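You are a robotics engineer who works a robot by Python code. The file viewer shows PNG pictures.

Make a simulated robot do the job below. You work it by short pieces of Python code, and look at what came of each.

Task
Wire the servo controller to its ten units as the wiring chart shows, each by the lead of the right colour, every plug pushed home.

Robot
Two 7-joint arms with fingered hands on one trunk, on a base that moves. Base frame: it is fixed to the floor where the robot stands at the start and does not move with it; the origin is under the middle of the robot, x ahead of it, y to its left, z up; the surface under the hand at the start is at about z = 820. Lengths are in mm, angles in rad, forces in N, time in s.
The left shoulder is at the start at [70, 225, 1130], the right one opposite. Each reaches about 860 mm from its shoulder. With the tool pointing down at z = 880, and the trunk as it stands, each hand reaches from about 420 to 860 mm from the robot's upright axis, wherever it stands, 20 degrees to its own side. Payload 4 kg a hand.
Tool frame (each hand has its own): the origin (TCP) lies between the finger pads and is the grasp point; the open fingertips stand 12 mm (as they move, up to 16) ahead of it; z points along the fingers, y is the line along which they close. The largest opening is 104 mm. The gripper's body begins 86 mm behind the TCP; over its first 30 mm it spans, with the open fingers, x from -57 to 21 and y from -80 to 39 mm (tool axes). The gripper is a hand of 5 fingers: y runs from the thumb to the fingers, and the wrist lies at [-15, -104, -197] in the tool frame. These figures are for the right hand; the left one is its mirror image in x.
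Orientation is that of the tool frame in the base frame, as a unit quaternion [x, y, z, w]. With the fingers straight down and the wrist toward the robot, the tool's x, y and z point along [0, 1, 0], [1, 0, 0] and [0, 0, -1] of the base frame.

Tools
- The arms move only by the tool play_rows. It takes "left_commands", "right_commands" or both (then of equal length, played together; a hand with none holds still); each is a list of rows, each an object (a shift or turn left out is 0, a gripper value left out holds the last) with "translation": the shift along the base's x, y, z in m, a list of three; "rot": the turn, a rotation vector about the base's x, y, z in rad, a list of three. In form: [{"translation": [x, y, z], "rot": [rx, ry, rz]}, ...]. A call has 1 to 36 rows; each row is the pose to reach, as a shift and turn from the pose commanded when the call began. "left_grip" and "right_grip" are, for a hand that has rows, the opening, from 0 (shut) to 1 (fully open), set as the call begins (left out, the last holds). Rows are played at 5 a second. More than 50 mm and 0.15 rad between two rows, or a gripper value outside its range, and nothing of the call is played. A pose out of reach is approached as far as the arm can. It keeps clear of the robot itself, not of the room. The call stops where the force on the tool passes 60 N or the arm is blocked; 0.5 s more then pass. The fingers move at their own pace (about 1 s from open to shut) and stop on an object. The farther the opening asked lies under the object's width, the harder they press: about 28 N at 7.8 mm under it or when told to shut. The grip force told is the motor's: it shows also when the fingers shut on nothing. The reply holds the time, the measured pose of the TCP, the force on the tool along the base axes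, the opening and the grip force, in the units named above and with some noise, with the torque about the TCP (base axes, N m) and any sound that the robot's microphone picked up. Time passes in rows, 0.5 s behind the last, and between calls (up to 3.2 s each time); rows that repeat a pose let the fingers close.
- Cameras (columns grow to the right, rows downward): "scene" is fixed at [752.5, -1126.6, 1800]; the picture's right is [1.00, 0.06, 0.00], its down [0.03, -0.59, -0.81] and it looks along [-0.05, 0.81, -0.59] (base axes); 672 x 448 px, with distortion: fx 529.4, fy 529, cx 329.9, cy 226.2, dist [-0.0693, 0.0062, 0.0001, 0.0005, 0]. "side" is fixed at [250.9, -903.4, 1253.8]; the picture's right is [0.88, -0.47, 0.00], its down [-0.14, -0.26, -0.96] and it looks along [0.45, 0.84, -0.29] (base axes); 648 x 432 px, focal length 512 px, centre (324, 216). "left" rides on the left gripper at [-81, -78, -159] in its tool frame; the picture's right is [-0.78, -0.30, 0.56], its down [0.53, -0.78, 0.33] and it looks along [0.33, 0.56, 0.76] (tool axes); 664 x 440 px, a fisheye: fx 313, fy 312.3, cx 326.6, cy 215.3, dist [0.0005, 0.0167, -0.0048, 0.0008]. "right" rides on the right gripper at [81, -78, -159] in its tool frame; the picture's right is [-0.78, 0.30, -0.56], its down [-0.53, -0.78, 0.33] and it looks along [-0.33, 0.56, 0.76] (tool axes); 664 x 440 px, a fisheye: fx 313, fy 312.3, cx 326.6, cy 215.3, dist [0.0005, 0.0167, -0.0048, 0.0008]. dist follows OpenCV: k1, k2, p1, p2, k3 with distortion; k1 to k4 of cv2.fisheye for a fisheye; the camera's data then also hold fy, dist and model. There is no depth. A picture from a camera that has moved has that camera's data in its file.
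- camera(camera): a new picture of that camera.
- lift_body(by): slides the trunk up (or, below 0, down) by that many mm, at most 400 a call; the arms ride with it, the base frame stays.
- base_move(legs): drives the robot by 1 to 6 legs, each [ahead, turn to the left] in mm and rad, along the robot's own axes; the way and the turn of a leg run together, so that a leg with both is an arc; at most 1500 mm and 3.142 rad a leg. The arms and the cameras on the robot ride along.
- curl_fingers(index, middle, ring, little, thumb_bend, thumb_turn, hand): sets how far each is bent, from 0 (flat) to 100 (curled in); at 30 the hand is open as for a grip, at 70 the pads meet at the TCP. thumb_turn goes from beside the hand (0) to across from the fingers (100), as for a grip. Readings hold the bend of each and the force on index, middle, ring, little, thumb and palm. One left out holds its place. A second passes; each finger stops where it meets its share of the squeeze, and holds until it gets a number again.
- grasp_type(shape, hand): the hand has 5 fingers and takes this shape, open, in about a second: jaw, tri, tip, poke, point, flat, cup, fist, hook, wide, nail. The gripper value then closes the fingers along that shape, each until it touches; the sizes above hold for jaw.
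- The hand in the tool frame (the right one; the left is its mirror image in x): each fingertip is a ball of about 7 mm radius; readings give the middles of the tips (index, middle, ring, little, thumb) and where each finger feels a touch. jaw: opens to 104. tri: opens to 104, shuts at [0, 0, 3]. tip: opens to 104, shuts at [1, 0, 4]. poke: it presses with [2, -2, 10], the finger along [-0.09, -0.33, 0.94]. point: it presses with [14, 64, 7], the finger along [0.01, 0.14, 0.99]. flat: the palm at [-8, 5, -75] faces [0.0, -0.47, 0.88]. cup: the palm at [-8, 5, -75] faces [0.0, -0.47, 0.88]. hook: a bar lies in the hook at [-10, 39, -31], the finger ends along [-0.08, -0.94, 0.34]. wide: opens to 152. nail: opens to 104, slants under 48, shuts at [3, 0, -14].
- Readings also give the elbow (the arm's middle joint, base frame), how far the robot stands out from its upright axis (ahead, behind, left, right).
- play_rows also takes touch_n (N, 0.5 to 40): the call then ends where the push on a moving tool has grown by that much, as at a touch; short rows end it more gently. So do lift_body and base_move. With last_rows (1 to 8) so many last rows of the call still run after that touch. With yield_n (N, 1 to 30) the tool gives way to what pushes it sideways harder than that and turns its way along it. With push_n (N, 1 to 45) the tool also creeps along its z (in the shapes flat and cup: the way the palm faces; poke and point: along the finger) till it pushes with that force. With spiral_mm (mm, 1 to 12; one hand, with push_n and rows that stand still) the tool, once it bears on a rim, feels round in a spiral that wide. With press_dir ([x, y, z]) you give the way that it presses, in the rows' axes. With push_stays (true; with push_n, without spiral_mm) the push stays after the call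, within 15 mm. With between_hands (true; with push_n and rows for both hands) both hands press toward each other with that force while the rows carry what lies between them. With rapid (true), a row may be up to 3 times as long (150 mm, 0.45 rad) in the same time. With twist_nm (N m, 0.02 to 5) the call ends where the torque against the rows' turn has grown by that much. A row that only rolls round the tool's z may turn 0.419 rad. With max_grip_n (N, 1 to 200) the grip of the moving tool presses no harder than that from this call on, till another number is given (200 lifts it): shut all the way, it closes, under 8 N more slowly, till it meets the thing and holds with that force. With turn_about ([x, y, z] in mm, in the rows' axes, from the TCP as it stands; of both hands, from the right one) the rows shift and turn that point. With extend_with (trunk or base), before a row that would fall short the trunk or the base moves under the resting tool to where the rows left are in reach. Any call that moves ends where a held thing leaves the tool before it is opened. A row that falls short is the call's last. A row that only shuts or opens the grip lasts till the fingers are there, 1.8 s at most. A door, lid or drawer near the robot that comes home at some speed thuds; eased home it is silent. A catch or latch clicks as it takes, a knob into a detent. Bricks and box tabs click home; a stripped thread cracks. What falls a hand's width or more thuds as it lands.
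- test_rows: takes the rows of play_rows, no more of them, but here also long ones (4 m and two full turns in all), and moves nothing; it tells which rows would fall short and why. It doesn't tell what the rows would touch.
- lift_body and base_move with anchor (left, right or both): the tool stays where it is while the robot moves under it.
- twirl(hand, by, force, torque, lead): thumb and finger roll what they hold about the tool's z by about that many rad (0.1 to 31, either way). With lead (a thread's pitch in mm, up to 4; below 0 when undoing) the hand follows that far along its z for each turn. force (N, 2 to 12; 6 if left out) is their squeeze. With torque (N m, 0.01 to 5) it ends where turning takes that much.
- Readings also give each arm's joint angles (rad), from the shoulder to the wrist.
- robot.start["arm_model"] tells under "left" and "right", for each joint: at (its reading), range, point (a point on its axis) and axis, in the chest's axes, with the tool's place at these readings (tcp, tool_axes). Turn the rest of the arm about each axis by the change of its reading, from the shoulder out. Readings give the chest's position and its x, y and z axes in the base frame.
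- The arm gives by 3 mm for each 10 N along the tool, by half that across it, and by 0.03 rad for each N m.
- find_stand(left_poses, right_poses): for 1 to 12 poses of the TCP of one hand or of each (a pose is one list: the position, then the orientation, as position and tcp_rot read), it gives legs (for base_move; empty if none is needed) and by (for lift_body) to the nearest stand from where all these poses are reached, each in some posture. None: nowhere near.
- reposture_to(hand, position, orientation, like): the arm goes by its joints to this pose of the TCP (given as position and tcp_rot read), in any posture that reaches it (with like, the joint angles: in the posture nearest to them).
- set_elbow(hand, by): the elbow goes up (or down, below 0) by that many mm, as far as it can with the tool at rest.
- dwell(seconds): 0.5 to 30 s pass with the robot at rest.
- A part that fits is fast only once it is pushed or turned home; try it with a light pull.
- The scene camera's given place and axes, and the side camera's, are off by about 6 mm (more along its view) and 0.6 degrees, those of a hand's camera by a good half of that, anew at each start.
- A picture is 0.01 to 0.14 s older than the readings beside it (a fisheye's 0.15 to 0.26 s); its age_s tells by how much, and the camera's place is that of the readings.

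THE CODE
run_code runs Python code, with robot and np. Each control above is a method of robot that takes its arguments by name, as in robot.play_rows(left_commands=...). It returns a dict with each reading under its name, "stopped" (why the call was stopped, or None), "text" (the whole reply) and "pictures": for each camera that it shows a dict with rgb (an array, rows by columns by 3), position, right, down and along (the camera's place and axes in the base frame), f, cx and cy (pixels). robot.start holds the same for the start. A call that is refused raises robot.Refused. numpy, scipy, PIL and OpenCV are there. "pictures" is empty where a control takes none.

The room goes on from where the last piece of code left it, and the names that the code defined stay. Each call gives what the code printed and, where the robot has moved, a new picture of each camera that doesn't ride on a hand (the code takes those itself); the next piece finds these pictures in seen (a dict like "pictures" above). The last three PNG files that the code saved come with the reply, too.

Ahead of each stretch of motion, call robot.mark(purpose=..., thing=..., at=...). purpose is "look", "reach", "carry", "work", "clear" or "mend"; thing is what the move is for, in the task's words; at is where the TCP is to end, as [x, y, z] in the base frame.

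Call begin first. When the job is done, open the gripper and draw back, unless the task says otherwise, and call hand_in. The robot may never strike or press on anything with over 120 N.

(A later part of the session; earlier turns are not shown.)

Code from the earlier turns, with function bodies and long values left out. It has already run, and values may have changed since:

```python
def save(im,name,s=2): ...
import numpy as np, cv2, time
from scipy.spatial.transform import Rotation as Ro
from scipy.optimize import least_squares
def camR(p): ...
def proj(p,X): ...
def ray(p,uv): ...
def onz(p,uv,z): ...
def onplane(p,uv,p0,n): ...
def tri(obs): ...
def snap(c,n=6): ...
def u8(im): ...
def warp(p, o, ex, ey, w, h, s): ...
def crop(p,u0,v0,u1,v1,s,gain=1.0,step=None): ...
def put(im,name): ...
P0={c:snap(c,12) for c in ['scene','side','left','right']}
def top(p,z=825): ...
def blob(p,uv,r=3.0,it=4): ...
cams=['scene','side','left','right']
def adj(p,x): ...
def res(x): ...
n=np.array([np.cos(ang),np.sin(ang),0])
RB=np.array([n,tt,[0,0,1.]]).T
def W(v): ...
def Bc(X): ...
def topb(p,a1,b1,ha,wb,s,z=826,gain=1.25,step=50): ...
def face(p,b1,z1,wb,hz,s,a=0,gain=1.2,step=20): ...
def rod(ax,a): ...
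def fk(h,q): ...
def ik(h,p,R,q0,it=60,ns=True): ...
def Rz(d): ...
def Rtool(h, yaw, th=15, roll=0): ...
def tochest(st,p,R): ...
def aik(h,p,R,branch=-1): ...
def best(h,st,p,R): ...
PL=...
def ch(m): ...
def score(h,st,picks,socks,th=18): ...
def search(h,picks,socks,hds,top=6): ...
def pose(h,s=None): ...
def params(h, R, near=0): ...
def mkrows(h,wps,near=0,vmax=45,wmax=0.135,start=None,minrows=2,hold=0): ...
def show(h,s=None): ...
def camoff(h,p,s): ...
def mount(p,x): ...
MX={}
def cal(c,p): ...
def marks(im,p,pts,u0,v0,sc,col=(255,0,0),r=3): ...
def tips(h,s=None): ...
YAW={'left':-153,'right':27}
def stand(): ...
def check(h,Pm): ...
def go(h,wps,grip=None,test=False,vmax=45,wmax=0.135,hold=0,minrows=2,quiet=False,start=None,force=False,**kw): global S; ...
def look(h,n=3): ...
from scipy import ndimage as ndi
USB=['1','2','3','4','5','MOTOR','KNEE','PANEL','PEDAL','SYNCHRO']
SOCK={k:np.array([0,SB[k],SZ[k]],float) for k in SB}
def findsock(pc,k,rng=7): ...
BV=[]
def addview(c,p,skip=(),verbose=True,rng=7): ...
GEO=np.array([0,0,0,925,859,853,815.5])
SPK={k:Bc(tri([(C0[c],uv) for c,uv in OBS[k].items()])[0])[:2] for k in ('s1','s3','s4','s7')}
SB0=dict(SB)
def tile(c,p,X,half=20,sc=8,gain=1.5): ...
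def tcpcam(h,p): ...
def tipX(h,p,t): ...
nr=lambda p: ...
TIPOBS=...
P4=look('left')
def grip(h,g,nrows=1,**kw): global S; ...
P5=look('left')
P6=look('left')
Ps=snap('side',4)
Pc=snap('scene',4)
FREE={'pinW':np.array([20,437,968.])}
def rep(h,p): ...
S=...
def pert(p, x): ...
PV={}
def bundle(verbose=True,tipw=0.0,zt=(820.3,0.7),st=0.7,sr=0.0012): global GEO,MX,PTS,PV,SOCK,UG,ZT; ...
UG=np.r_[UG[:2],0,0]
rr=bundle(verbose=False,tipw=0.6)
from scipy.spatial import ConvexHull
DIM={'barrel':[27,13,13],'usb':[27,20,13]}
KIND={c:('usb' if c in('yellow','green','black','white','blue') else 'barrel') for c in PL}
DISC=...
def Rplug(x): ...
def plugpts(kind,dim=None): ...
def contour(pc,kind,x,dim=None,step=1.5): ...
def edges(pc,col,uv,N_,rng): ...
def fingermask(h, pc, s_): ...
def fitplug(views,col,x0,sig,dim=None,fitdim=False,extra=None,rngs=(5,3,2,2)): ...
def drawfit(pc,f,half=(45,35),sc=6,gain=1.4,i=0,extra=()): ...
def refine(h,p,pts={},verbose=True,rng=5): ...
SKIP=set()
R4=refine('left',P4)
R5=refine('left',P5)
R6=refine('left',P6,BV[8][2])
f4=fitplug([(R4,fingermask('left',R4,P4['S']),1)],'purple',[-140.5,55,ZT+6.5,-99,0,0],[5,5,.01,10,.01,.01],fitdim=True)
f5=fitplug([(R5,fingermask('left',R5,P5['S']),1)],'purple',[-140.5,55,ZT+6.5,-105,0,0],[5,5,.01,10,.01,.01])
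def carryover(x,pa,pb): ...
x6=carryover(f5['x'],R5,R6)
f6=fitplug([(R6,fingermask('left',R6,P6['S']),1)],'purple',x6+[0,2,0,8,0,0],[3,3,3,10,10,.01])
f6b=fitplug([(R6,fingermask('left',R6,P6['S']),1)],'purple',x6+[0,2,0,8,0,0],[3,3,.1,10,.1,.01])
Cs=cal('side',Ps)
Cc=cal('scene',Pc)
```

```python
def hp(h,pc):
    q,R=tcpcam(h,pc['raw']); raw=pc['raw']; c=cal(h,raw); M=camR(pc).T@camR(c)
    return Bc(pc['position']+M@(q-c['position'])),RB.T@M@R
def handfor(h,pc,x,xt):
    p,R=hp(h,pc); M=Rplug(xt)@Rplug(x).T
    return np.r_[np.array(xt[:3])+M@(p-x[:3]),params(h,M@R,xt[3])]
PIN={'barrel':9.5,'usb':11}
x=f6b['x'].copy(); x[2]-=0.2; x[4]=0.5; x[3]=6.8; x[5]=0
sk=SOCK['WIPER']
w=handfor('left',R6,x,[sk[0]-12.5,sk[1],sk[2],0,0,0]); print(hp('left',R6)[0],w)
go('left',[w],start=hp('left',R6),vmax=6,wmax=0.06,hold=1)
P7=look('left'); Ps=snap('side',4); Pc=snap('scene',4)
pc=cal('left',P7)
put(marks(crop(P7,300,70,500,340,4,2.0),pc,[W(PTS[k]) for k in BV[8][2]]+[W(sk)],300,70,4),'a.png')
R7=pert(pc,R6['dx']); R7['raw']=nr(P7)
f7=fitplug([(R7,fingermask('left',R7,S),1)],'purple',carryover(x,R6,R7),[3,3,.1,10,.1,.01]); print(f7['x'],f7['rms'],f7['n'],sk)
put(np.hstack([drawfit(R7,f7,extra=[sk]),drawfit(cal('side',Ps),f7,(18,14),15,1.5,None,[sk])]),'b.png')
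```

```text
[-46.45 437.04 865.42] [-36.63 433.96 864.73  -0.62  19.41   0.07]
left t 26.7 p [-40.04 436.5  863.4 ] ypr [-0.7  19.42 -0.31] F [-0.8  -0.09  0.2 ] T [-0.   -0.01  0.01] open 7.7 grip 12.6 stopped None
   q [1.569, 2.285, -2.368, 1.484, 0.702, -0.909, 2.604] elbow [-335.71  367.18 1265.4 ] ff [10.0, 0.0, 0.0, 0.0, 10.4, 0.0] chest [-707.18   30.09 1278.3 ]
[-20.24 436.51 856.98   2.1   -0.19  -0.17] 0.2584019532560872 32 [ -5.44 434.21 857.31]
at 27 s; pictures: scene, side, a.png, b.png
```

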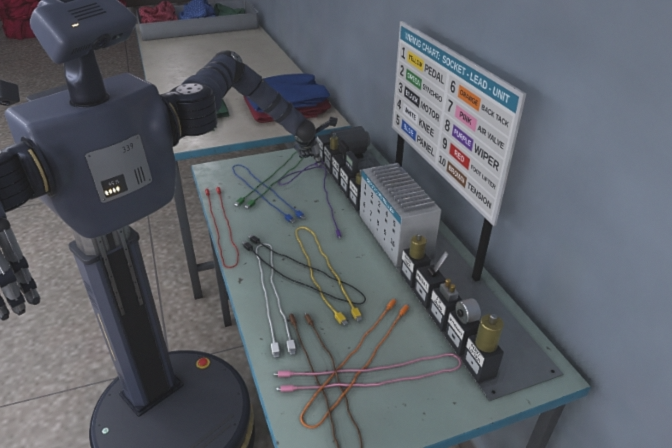

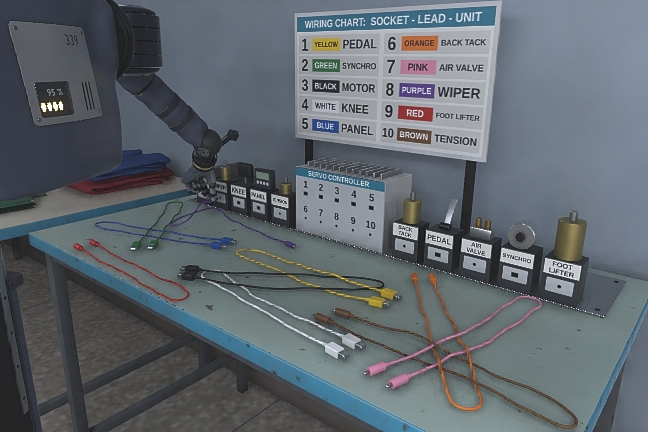

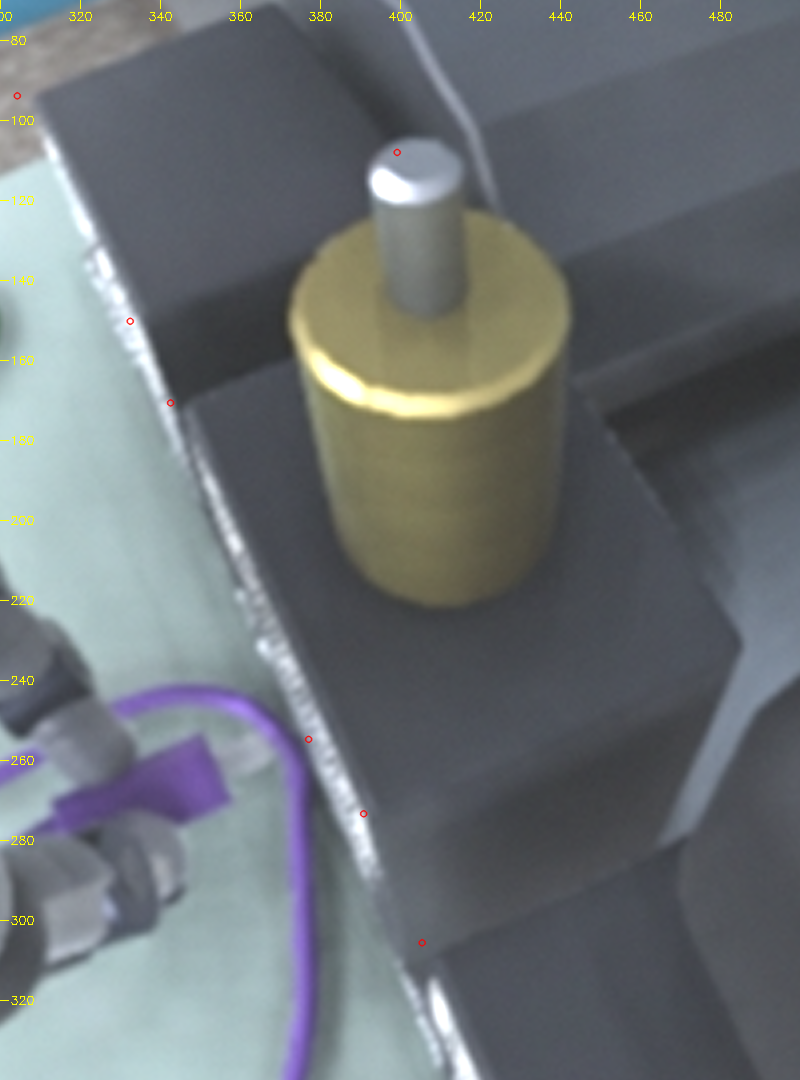

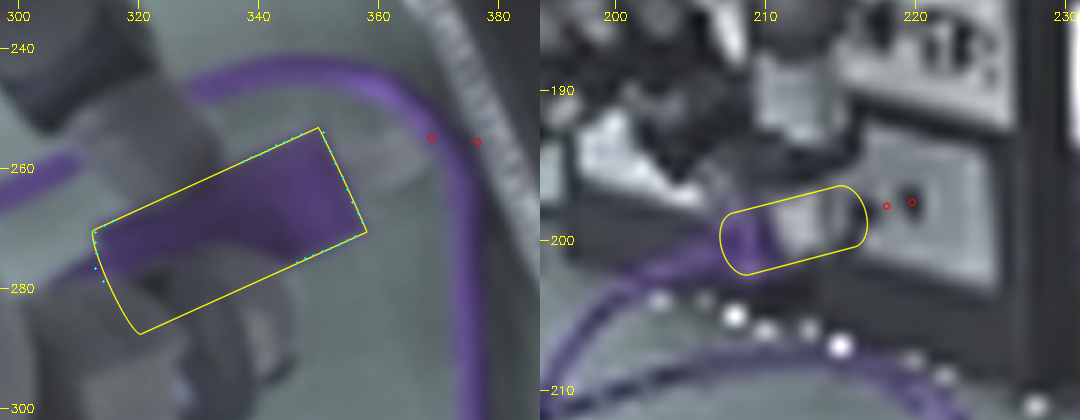

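```python
S=robot.dwell(seconds=0.5); P7=look('left'); rep('left',P7); print(S['clock'])
pc=cal('left',P7)
put(marks(crop(P7,300,70,500,340,4,2.0),pc,[W(PTS[k]) for k in BV[8][2]]+[W(sk)],300,70,4),'a.png')
R7=pert(pc,R6['dx']); R7['raw']=nr(P7)
f7=fitplug([(R7,fingermask('left',R7,S),1)],'purple',carryover(x,R6,R7),[3,3,.1,10,.1,.01]); print(f7['x'],f7['rms'],f7['n'],sk)
Ps=snap('side',4)
put(np.hstack([drawfit(R7,f7,extra=[sk]),drawfit(cal('side',Ps),f7,(18,14),15,1.5,None,[sk])]),'b.png')
```

```text
cam [-39.06 435.64 863.79] [-0.58 19.28 -0.16] read [-39.94 436.24 863.5 ] [-0.58 19.19 -0.28] chest [-707.18   30.09 1278.3 ] [-0.6, 9.0, 2.7] [-1.6, -11.8, 2.9] [1.571, 2.285, -2.368, 1.485, 0.702, -0.911, 2.606]
27.2
[-20.15 436.19 857.11   1.98  -0.12  -0.2 ] 0.21763592540084908 32 [ -5.44 434.21 857.31]
at 27 s; pictures: scene, side, a.png, b.png
```

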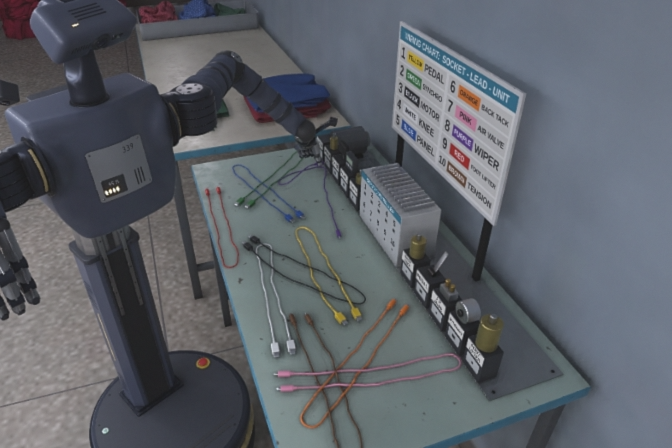

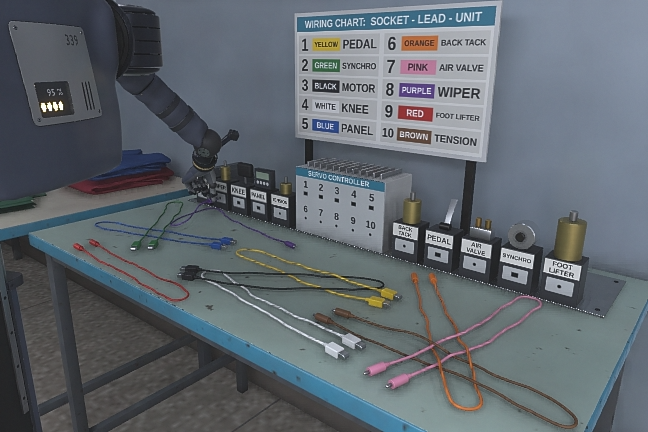

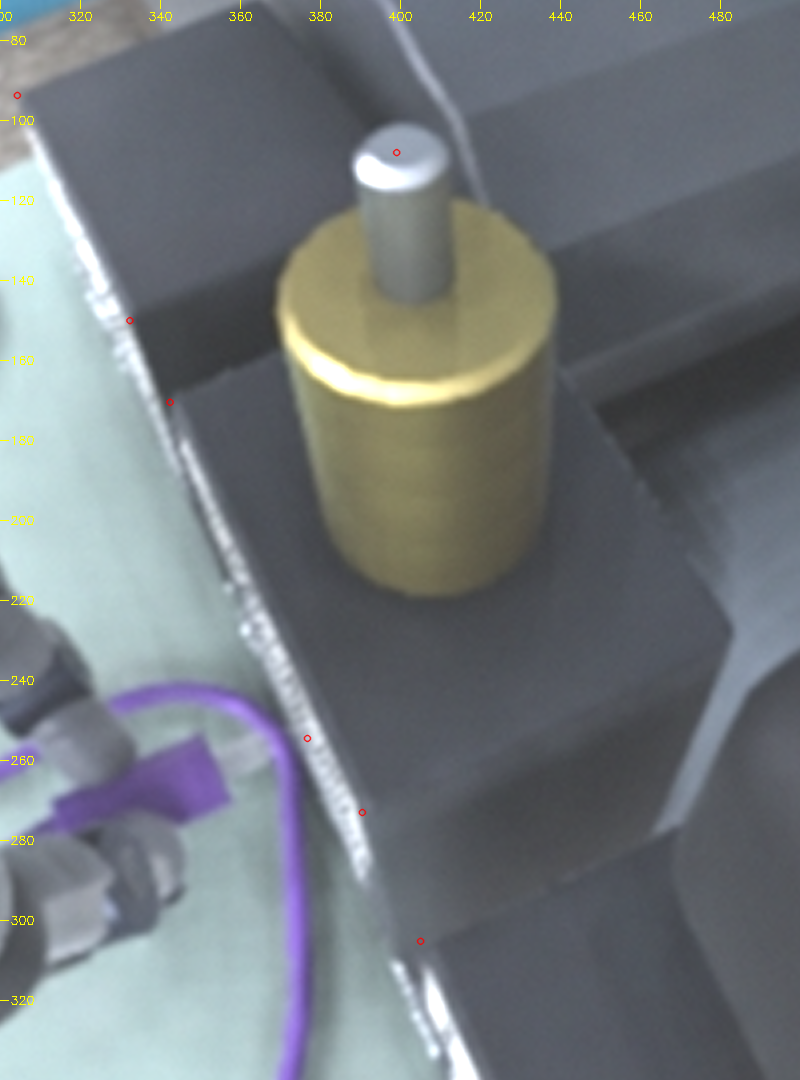

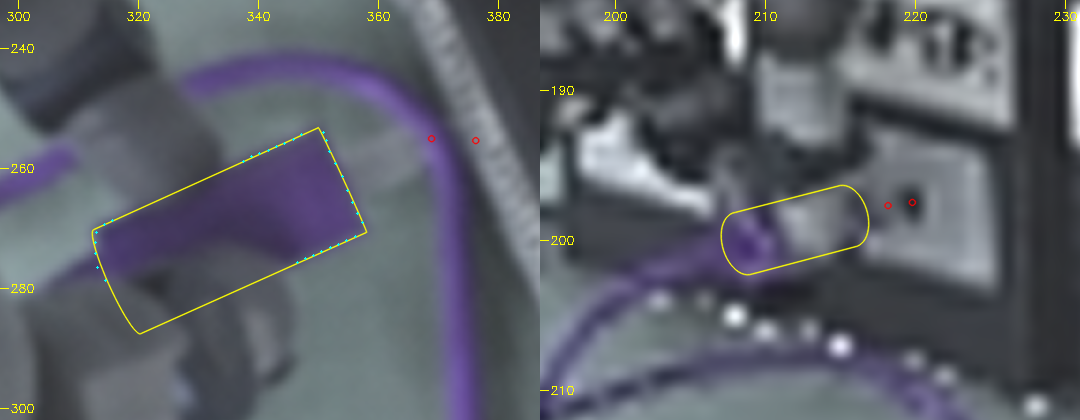

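```python
R7=refine('left',P7,{'MOTOR:fl':(305,93.5),'MOTOR:fr':(333,150),'WIPER:fl':(343,170.5),'WIPER:fr':(392,273),'KNEE:fl':(405.5,306.5),'pinW':(400.3,108.7)})
f7=fitplug([(R7,fingermask('left',R7,S),1)],'purple',carryover(x,R6,R7),[3,3,.1,10,.1,.01]); x7=f7['x'].copy(); x7[5]=0; print(x7)
robot.mark(purpose='work',thing='push the purple plug into the WIPER socket',at=W([-24,434,865]).tolist())
w1=handfor('left',R7,x7,[sk[0]-12.5,sk[1],sk[2],0,0,0]); w2=w1+[8,0,0,0,0,0]
go('left',[w1,w2],start=hp('left',R7),vmax=1.5,wmax=0.02,touch_n=2.5,hold=2)
print(S['left_fingertips'][0],S['left_fingertips'][4],S['left_touch'])
P8=look('left'); rep('left',P8); R8=pert(cal('left',P8),R7['dx']); R8['raw']=nr(P8)
f8=fitplug([(R8,fingermask('left',R8,S),1)],'purple',carryover(x7,R7,R8),[3,3,.1,10,.1,.01]); print(f8['x'],f8['rms'],f8['n'],sk)
Ps=snap('side',4)
put(np.hstack([drawfit(R8,f8,extra=[sk]),drawfit(cal('side',Ps),f8,(18,14),15,1.5,None,[sk])]),'b.png')
```

```text
refine ['MOTOR:fl', 'MOTOR:fr', 'WIPER:fl', 'WIPER:fr', 'KNEE:fl', 'pinW', 'MOTOR'] [-0.24  0.09  0.15] [0.18 0.05 0.06] res 26.03
[-21.14 436.79 856.72   2.    -0.18   0.  ]
left t 29.3 p [-35.78 433.49 864.6 ] ypr [-2.7  19.15 -0.15] F [ 0.25 -1.19  1.  ] T [-0.01 -0.01  0.  ] open 6.0 grip 12.5 stopped stopped in row 8 (left hand): the force on the tool changed by as much as was asked; the commanded pose now lies on the row's line, as far along as the tool got
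   q [1.564, 2.279, -2.363, 1.48, 0.696, -0.885, 2.581] elbow [-334.17  369.78 1267.2 ] ff [11.4, 0.0, 0.1, 0.0, 11.2, 0.0] chest [-707.28   30.35 1278.3 ]
   >> stopped in row 8 (left hand): the force on the tool changed by as much as was asked; the commanded pose now lies on the row's line, as far along as the tool got
[-3.8, 8.9, 3.7] [-0.3, -8.6, 2.9] [[-1.1, 5.2, 5.9], None, None, None, [-0.2, -5.4, 5.3]]
cam [-32.79 431.92 865.15] [-2.74 19.31 -0.23] read [-35.78 433.49 864.6 ] [-2.7  19.15 -0.15] chest [-707.28   30.35 1278.3 ] [-3.8, 8.9, 3.7] [-0.3, -8.6, 2.9] [1.564, 2.279, -2.363, 1.48, 0.696, -0.885, 2.581]
[-15.71 427.97 858.1  -17.74  -0.16  -0.07] 0.3724699056116981 27 [ -5.44 434.21 857.31]
at 30 s; pictures: scene, side, b.png
```

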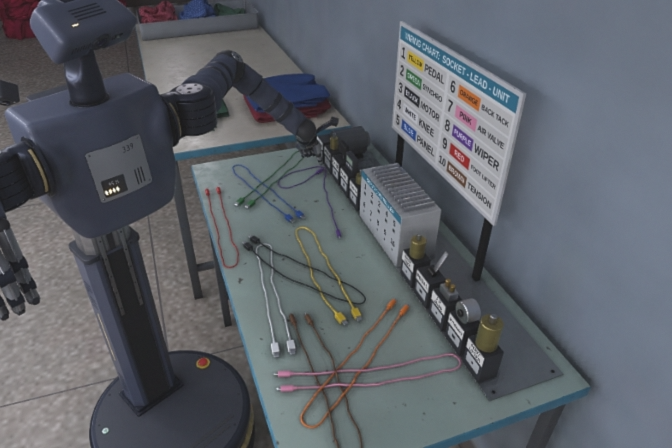

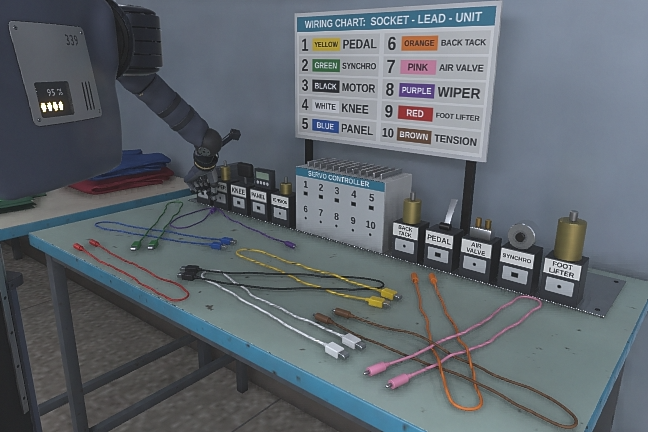

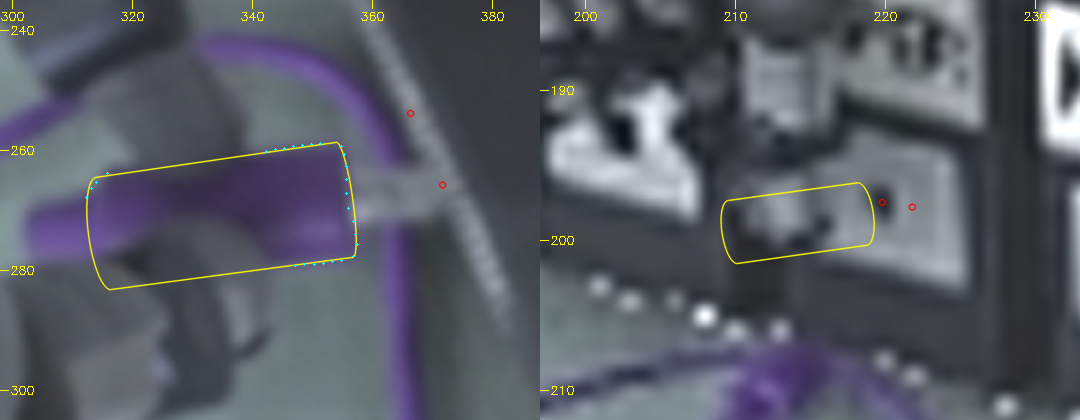

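```python
S=robot.dwell(seconds=0.5); show('left'); print(S['text'].split('\n')[-1])
P9=look('left'); Ps=snap('side',4)
put(crop(P9,200,170,460,420,4,1.5),'a.png'); put(crop(Ps,150,170,260,240,9,1.5),'b.png')
```

```text
left t 30.2 p [-35.67 433.23 864.5 ] ypr [-2.7  19.15 -0.15] F [ 0.57 -0.46  0.7 ] T [0.01 0.02 0.02] open 0.0 grip 28.0 stopped None
   q [1.564, 2.279, -2.365, 1.478, 0.696, -0.885, 2.581] elbow [-334.17  369.78 1267.2 ] ff [0.1, 0.0, 0.0, 0.0, 0.1, 0.0] chest [-707.18   30.09 1278.3 ]
chest axes: [[0.7647, -0.6443, -0.0001], [0.6443, 0.7647, -0.0001], [0.0001, 0.0, 1.0]]
at 30 s; pictures: scene, side, a.png, b.png
```

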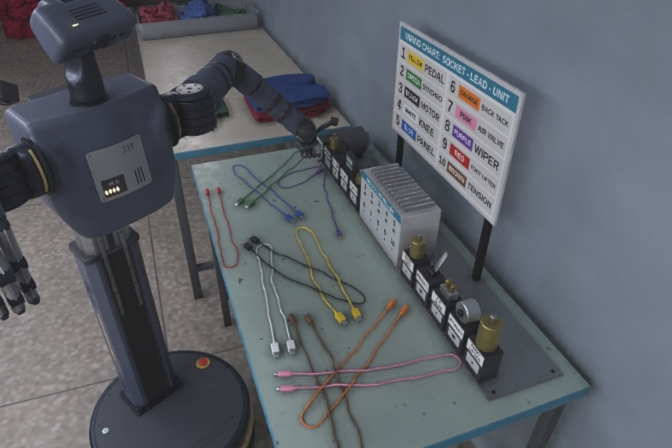

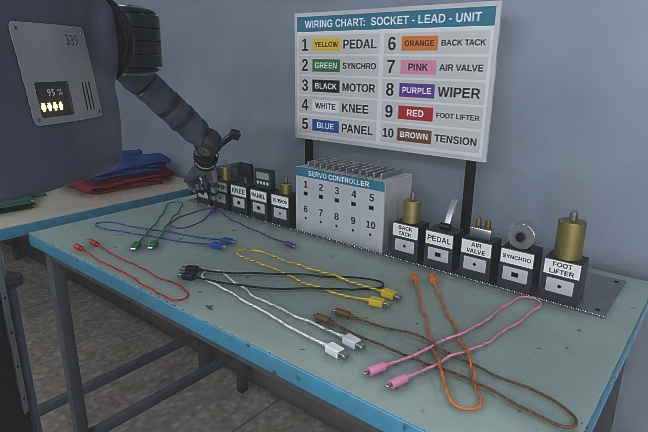

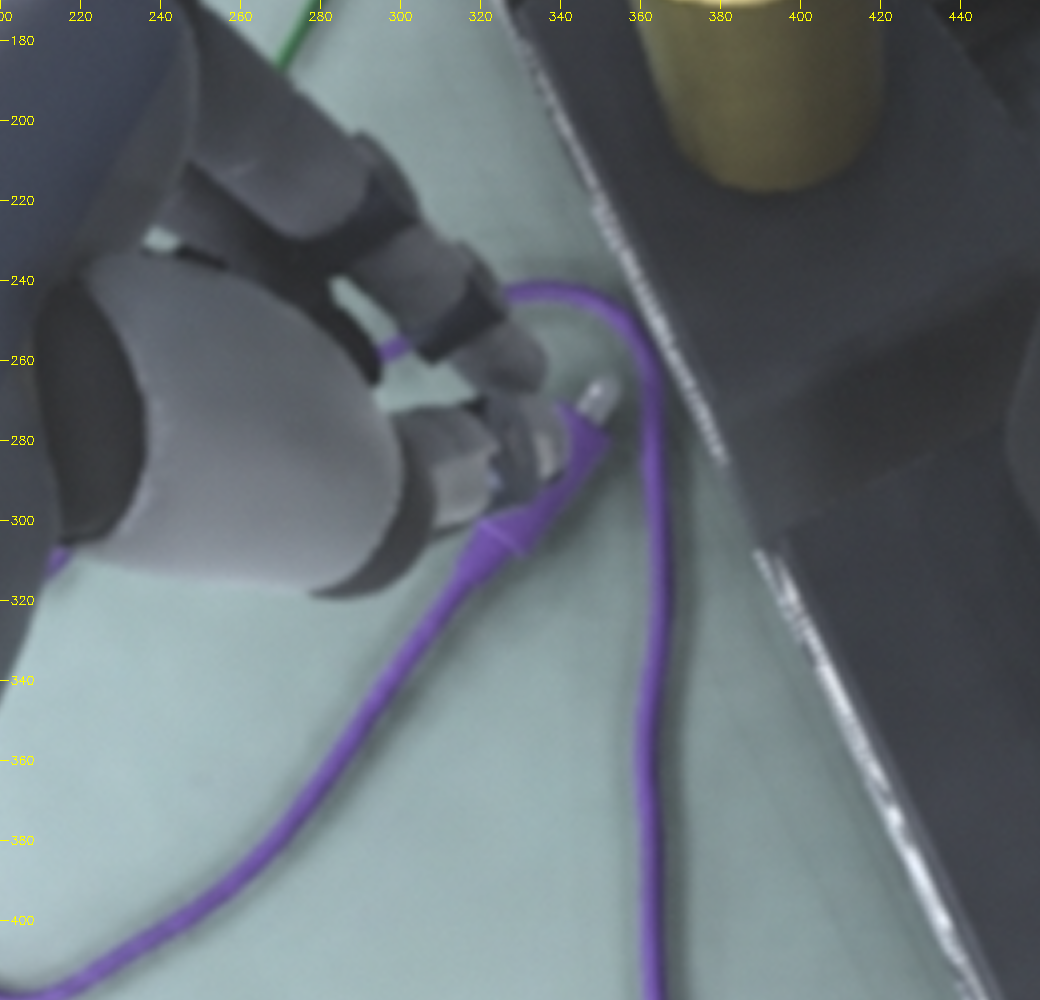

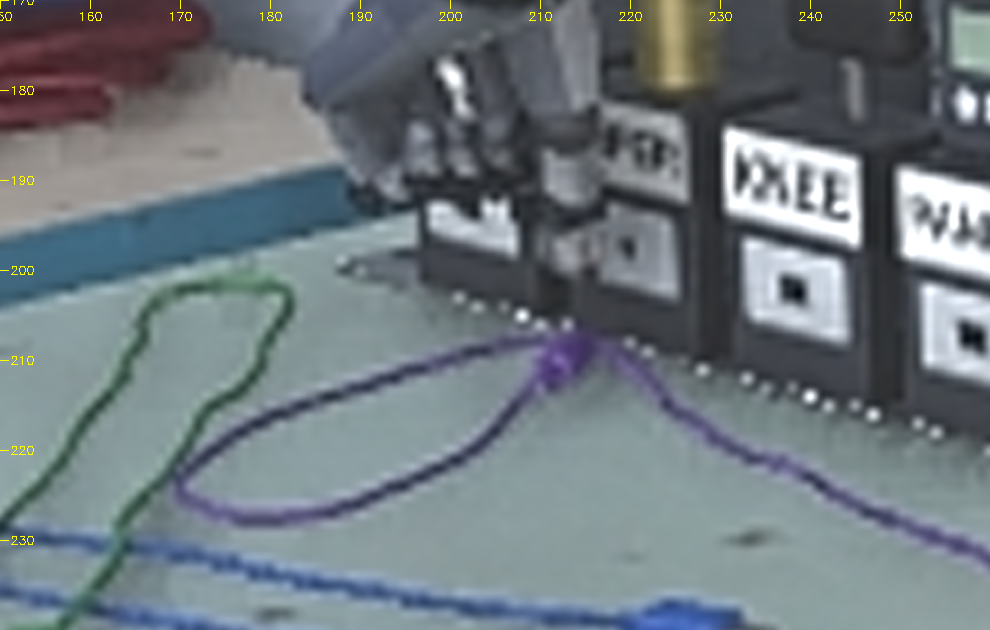

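```python
def findsock(pc,k,rng=7,_old=findsock):
    v=W(SOCK[k])-pc['position']
    if (v@n)/np.linalg.norm(v)<0.17: return None
    return _old(pc,k,rng)
R9=pert(cal('left',P9),R6['dx']); R9['raw']=nr(P9)
a=Bc(onz(R9,(346,275.5),ZT+6.2)); b=Bc(onz(R9,(324,305),ZT+6.2)); print(a,b,np.degrees(np.arctan2(*(a-b)[1::-1])))
robot.mark(purpose='mend',thing='purple plug that slipped from the pinch',at=W([-48,414,828]).tolist())
S=robot.grasp_type(shape='nail',hand='left'); print(S['left_fingertips'],S['left_opening'])
```

```text
[-24.12 438.37 825.57] [-47.58 424.04 825.57] 31.40367587679608
[[-0.1, 52.8, 3.5], [7.9, -4.4, -46.9], [24.8, -8.0, -55.7], [36.0, -8.6, -62.3], [-0.4, -53.7, 2.9]] 94.6
at 31 s; pictures: scene, side
```

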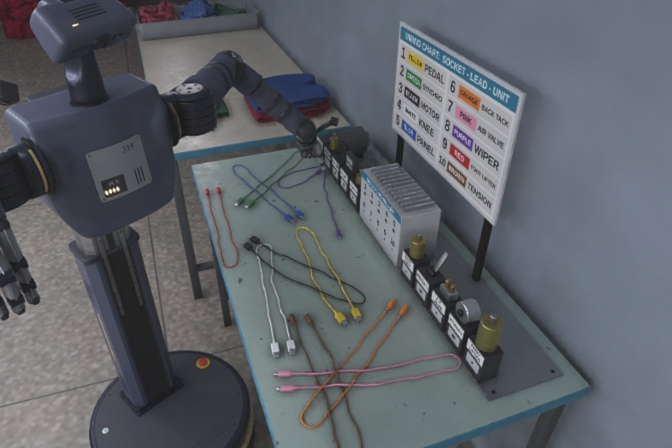

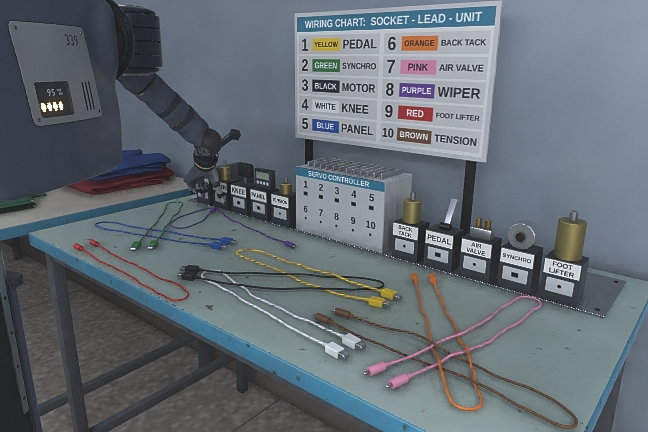

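```python
HS={'idxMCP':([12,28,-80],12),'idxPIP':([4,34,-38],10),'thCMC':([6,-42,-105],17),'thMC':([5,-40,-80],17),'thMCP':([3,-33,-52],11),'thIP':([2,-24,-22],10),'tipT':([2,-12,0],8),'palm1':([8,0,-100],13),'palm2':([8,-55,-120],13),'flange':([-15,-62,-140],42),'wrist':([-15,-104,-197],52),'cam':([89,-92,-178],25),'lens':([81,-78,-159],8),'brk':([50,-85,-172],12),'lit':([-45,15,-45],12),'litMCP':([-46,15,-82],12)}
def rigboxes():
    f=GEO[0]; B=[('ctrl',[f,-139,800],[f+130,131,994]),('fins',[f+12,-125,990],[f+130,120,1007]),('chart',[160,-320,1030],[185,320,1420]),('table',[-465,-655,790],[260,640,819.5])]
    top={'MOTOR':(45,32,945),'WIPER':(6,18,969),'KNEE':(15,33,978),'PANEL':(8,30,972),'TENSION':(6,18,958),'BACK':(6,18,976),'PEDAL':(12,12,969),'AIR':(8,22,956),'SYNCHRO':(2,27,962),'FOOT':(0,25,997)}
    for k,(a,w,z) in top.items():
        b=SOCK[k][1]; B.append((k,[f,b-33,800],[f+50,b+33,908])); B.append((k+'top',[f+a,b-w,908],[f+60,b+w,z]))
    return B
def clear(h,w,k=3):
    w=np.r_[w,np.zeros(6-len(w))]; R=Rtool(h,*w[3:]); out=[]
    for nm,(c,r) in HS.items():
        X=w[:3]+R@(np.array(c)*[1 if h=='right' else -1,1,1])
        for bn,lo,hi in rigboxes():
            if bn=='table' and nm=='tipT': continue
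            out.append((round(float(np.linalg.norm(np.maximum(0,np.maximum(np.array(lo)-X,X-np.array(hi))))-r),1),nm,bn))
    return sorted(out)[:k]
for yw,th in [(31,0),(31,8),(31,12),(25,8),(20,5)]: print(yw,th,clear('left',[-42,427,824,yw,th]))
for th in [0,3,6]: print(th,clear('left',[-5-23,434,848,0,th]),clear('left',[-5-23,-4,854,0,th]))
go('left',[[-44,426,850,28,10]],grip=0.23,vmax=10,wmax=0.1,hold=3)
print(S['left_fingertips'])
P10=look('left'); Ps=snap('side',4)
put(marks(crop(P10,260,200,400,330,7,1.6),cal('left',P10),list(tips('left')),260,200,7),'a.png'); put(crop(Ps,180,165,250,220,13,1.5),'b.png')
```

```text
31 0 [(-9.2, 'flange', 'KNEEtop'), (-7.6, 'wrist', 'KNEEtop'), (-3.7, 'thMC', 'WIPER')]
31 8 [(0.2, 'wrist', 'KNEEtop'), (3.0, 'wrist', 'PANELtop'), (4.8, 'thMC', 'KNEE')]
31 12 [(5.6, 'wrist', 'PANELtop'), (7.1, 'wrist', 'KNEEtop'), (9.3, 'thMC', 'KNEE')]
25 8 [(6.7, 'lens', 'KNEEtop'), (8.6, 'thMC', 'KNEE'), (8.7, 'wrist', 'KNEEtop')]
20 5 [(3.5, 'lens', 'KNEEtop'), (6.3, 'cam', 'KNEEtop'), (8.2, 'thMC', 'KNEE')]
0 [(7.5, 'idxMCP', 'WIPERtop'), (7.8, 'palm1', 'WIPERtop'), (8.8, 'idxPIP', 'WIPER')] [(-4.2, 'flange', 'ctrl'), (-2.0, 'lens', 'fins'), (-1.2, 'idxMCP', 'ctrl')]
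3 [(10.8, 'idxPIP', 'WIPER'), (11.2, 'idxMCP', 'WIPERtop'), (11.6, 'thMCP', 'WIPER')] [(2.0, 'lens', 'fins'), (3.0, 'idxMCP', 'ctrl'), (3.1, 'flange', 'ctrl')]
6 [(12.8, 'idxPIP', 'WIPER'), (12.8, 'tipT', 'WIPER'), (13.1, 'thIP', 'WIPER')] [(5.6, 'lens', 'fins'), (7.3, 'idxMCP', 'ctrl'), (8.3, 'cam', 'fins')]
left t 33.7 p [-41.11 426.31 850.4 ] ypr [27.68 10.62  0.18] F [-0.12  0.49  0.  ] T [ 0.01  0.02 -0.02] open 24.3 grip 0.0 stopped None
   q [1.765, 2.089, -2.443, 1.196, 1.127, -1.267, 2.613] elbow [-278.07  331.75 1235.6 ] ff [0.1, 0.0, 0.0, 0.0, 0.1, 0.1] chest [-707.18   30.09 1278.3 ]
[[-3.3, 19.1, -13.4], [8.3, -4.1, -47.1], [25.0, -6.4, -54.9], [36.0, -8.6, -62.3], [-1.7, -20.5, -15.3]]
at 34 s; pictures: scene, side, a.png, b.png
```

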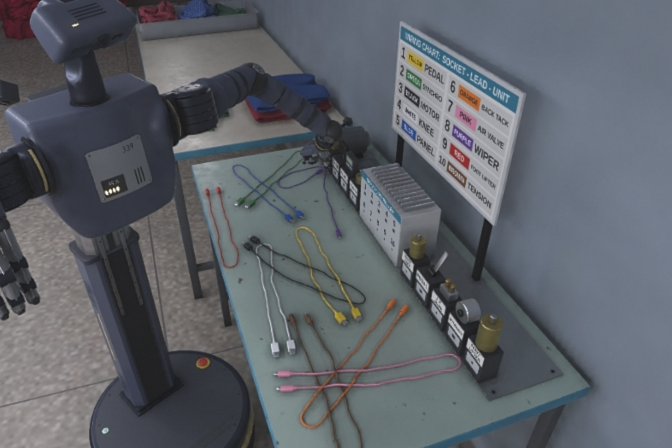

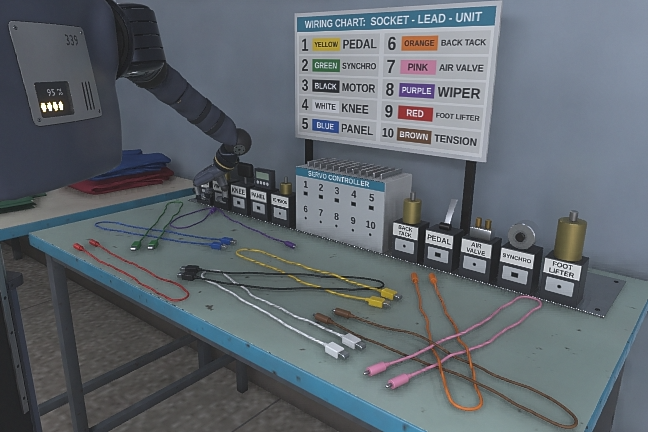

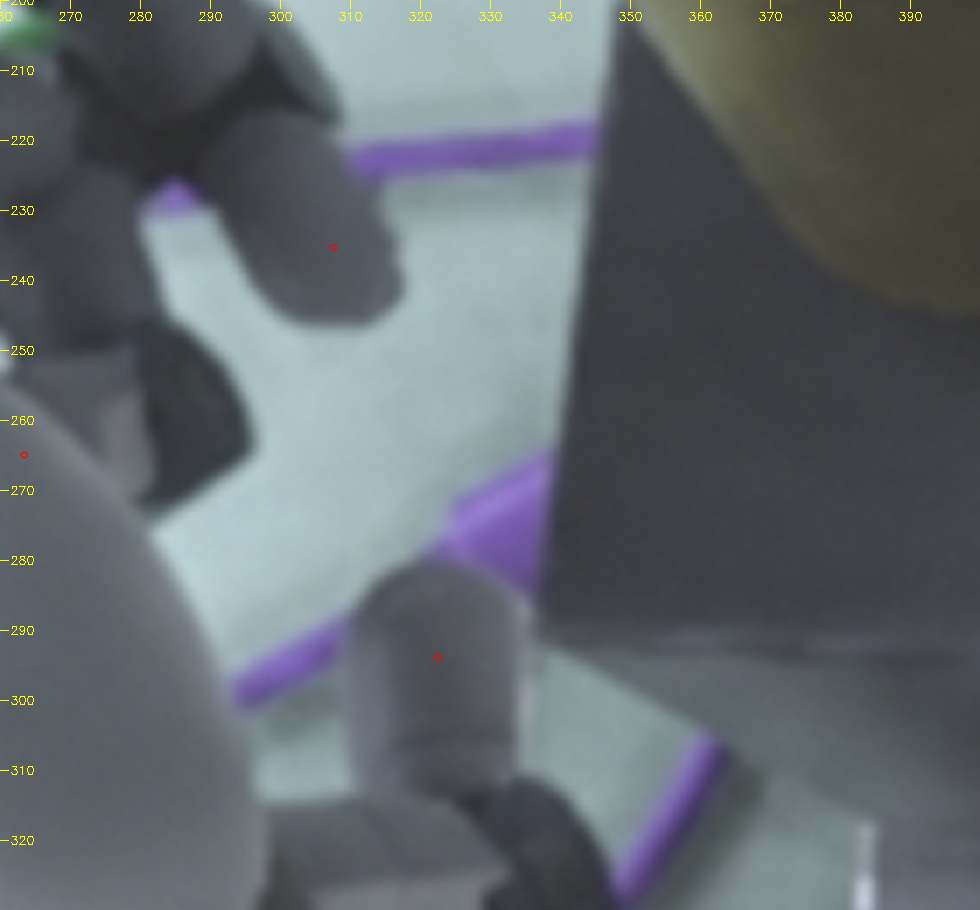

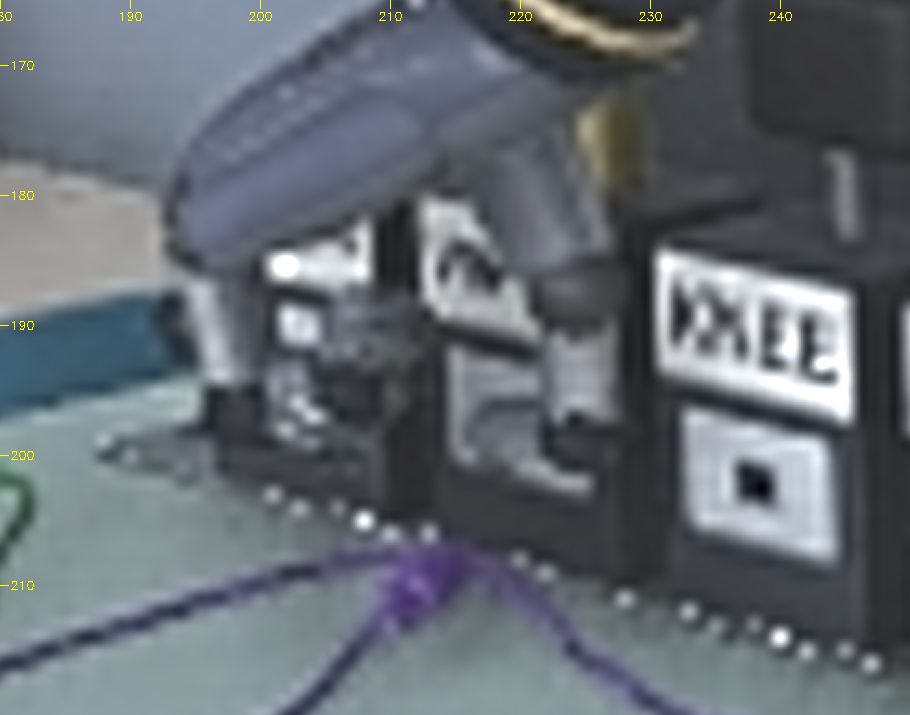

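```python
put(crop(P10,0,0,664,440,1.8,1.8),'a.png')
put(np.vstack([face(cal('side',P0['side']),560,1000,440,130,3,a=15,gain=1.6),face(cal('side',Ps),560,1080,440,180,3,a=15,gain=1.6)]),'b.png')
put(np.hstack([topb(R6,90,460,110,160,4,z,1.9,20) for z in (945,960)]),'c.png')
```

```text
at 34 s; pictures: a.png, b.png, c.png
```

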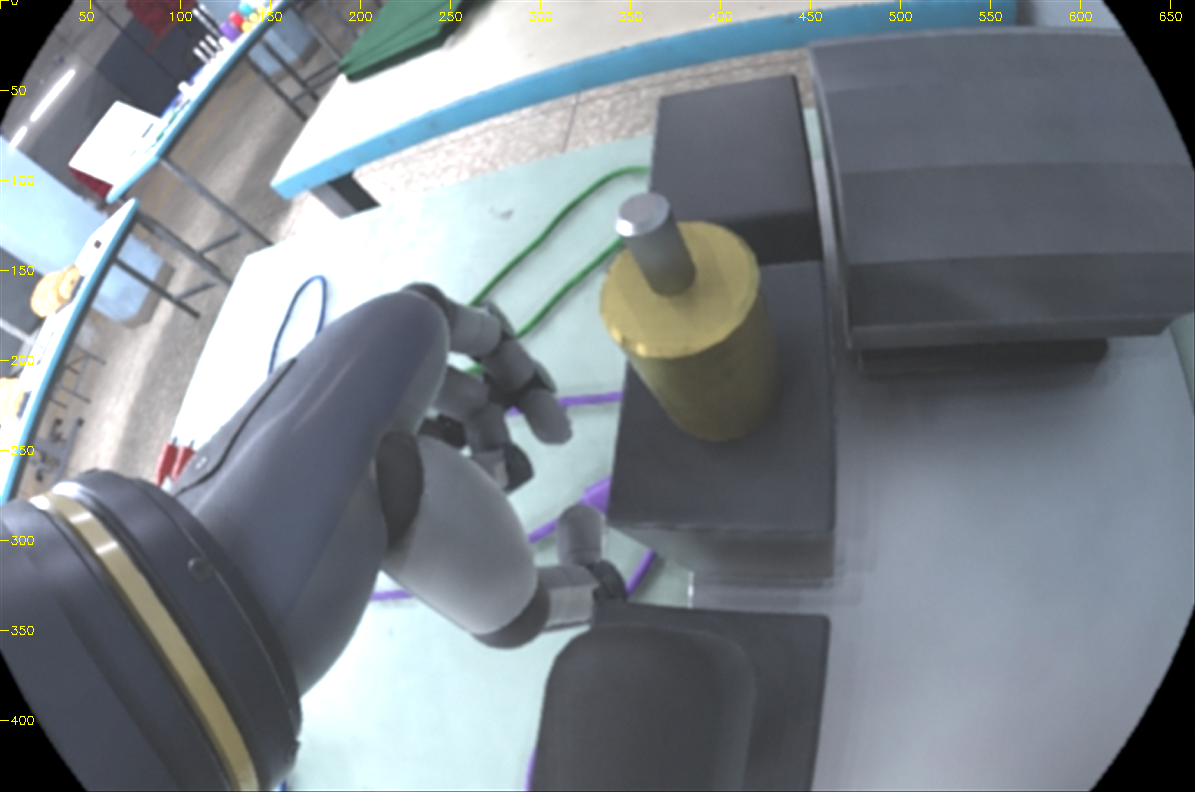

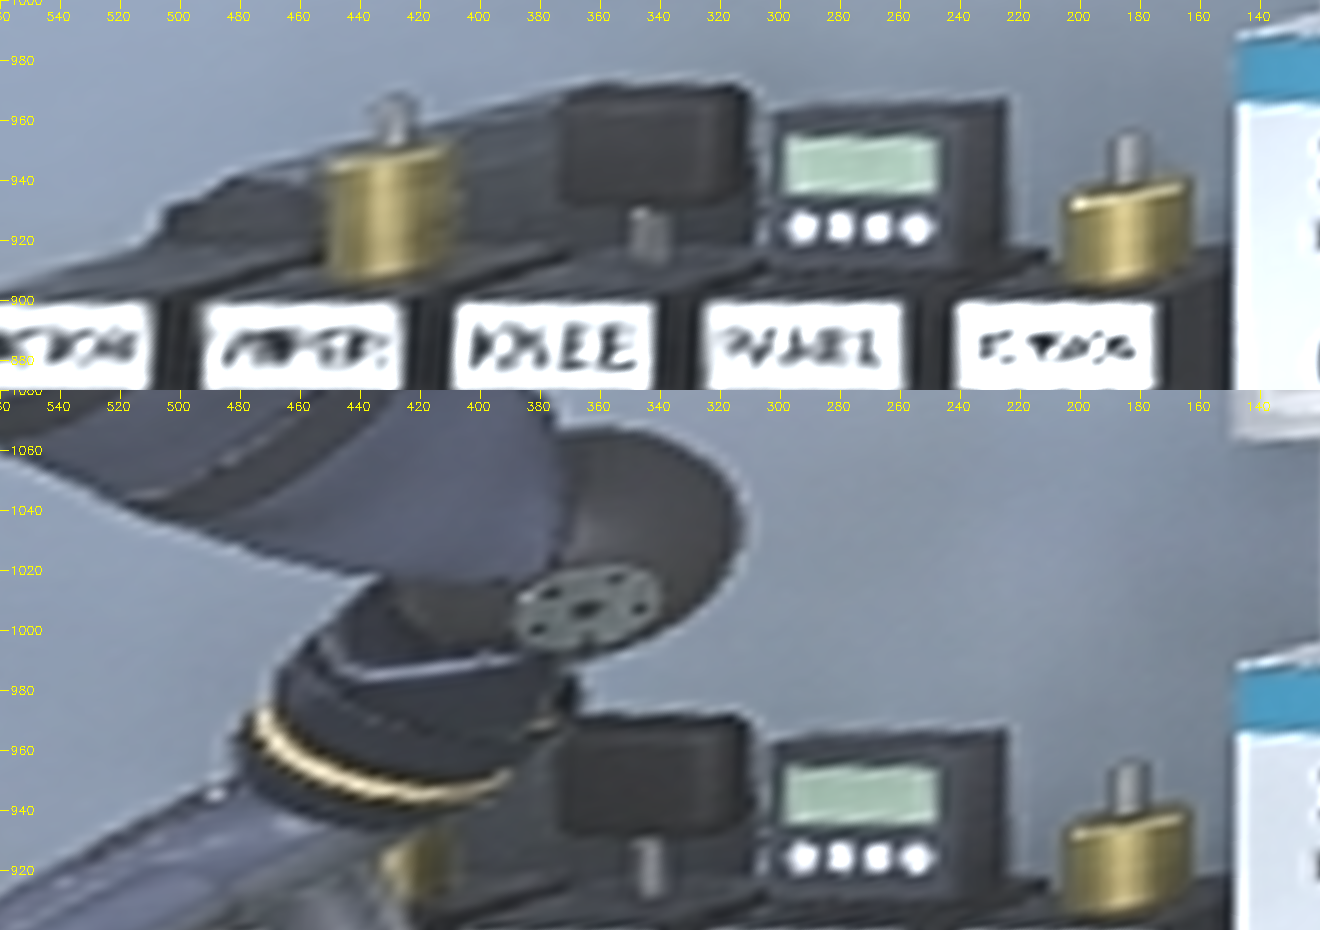

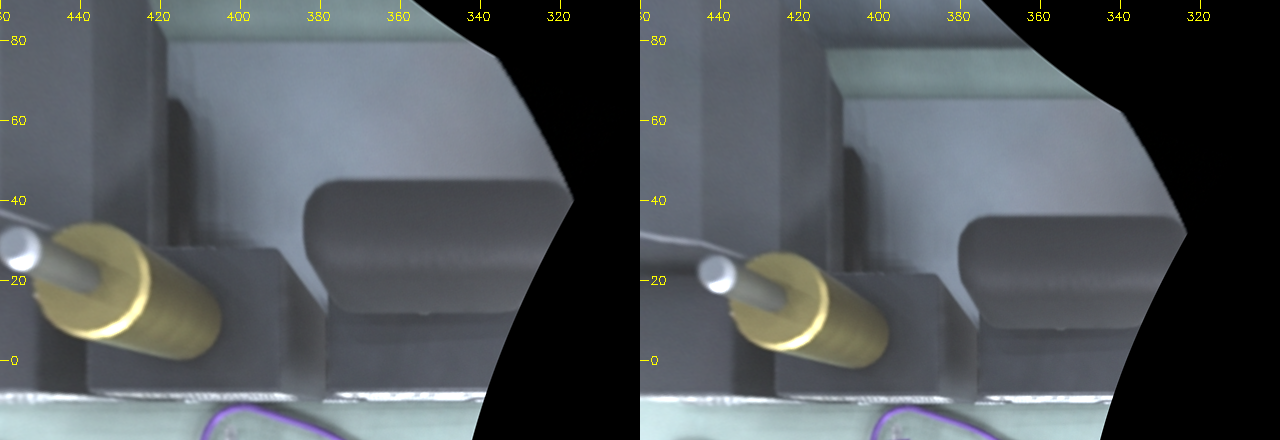

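```python
HS.update({'wrist':([-15,-104,-197],46),'thMCP':([3,-44,-48],11),'thIP':([3,-40,-16],9),'thMC':([5,-44,-75],16),'tipT':([2,-18,-15],8)})
def rigboxes():
    f=GEO[0]; B=[('ctrl',[f,-139,800],[f+130,131,994]),('fins',[f+12,-125,990],[f+130,120,1007]),('chart',[160,-320,1030],[185,320,1420])]
    top={'MOTOR':(45,45,945),'WIPER':(6,18,969),'KNEE':(17,28,969),'PANEL':(10,30,966),'TENSION':(6,18,958),'BACK':(6,18,976),'PEDAL':(12,12,969),'AIR':(8,22,956),'SYNCHRO':(2,27,962),'FOOT':(0,25,997)}
    for k,(a,w,z) in top.items():
        b=SOCK[k][1]; B.append((k,[f,b-33,800],[f+50,b+33,908])); B.append((k+'top',[f+a,b-w,908],[f+(42 if k not in('MOTOR','PEDAL') else 150),b+w,z]))
    return B
def raw(h,p):
    q=cal(h,p); q['raw']=nr(p); return q
w=[-37.7,429.9,812,23,14]; print(clear('left',w))
st=hp('left',raw('left',P10)); print(st[0])
go('left',[[-37.7,429.9,826,23,14],[-37.7,429.9,808,23,14]],start=st,vmax=4,wmax=0.05,touch_n=3)
print(S['left_fingertips'],S.get('left_touch'))
P11=look('left'); rep('left',P11)
put(marks(crop(P11,260,200,400,330,7,1.6),cal('left',P11),list(tips('left')),260,200,7),'a.png')
```

```text
[(8.9, 'lens', 'KNEEtop'), (10.0, 'thIP', 'KNEE'), (10.7, 'thIP', 'WIPER')]
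[-41.14 425.91 849.8 ]
left t 36.7 p [-38.68 430.49 814.1 ] ypr [23.22 13.82 -0.4 ] F [ 0.63 -0.81  0.8 ] T [-0.04  0.02 -0.01] open 24.3 grip 0.1 stopped stopped in row 12 (left hand): the force on the tool changed by as much as was asked; the commanded pose now lies on the row's line, as far along as the tool got
   q [2.063, 2.243, -2.482, 1.155, 0.796, -1.283, 2.538] elbow [-315.32  338.43 1173.  ] ff [0.1, 0.0, 0.0, 0.1, 0.0, 0.1] chest [-708.97   32.26 1279.4 ]
   >> stopped in row 12 (left hand): the force on the tool changed by as much as was asked; the commanded pose now lies on the row's line, as far along as the tool got
[[-3.0, 19.0, -13.4], [8.3, -4.1, -47.1], [25.1, -7.4, -56.0], [36.0, -8.6, -62.3], [-2.8, -19.6, -14.9]] None
cam [-37.13 428.92 814.08] [23.15 13.77 -0.37] read [-38.68 430.49 814.1 ] [23.22 13.82 -0.4 ] chest [-708.97   32.26 1279.4 ] [-3.0, 19.0, -13.4] [-2.8, -19.6, -14.9] [2.063, 2.243, -2.482, 1.155, 0.796, -1.283, 2.538]
at 37 s; pictures: scene, side, a.png
```

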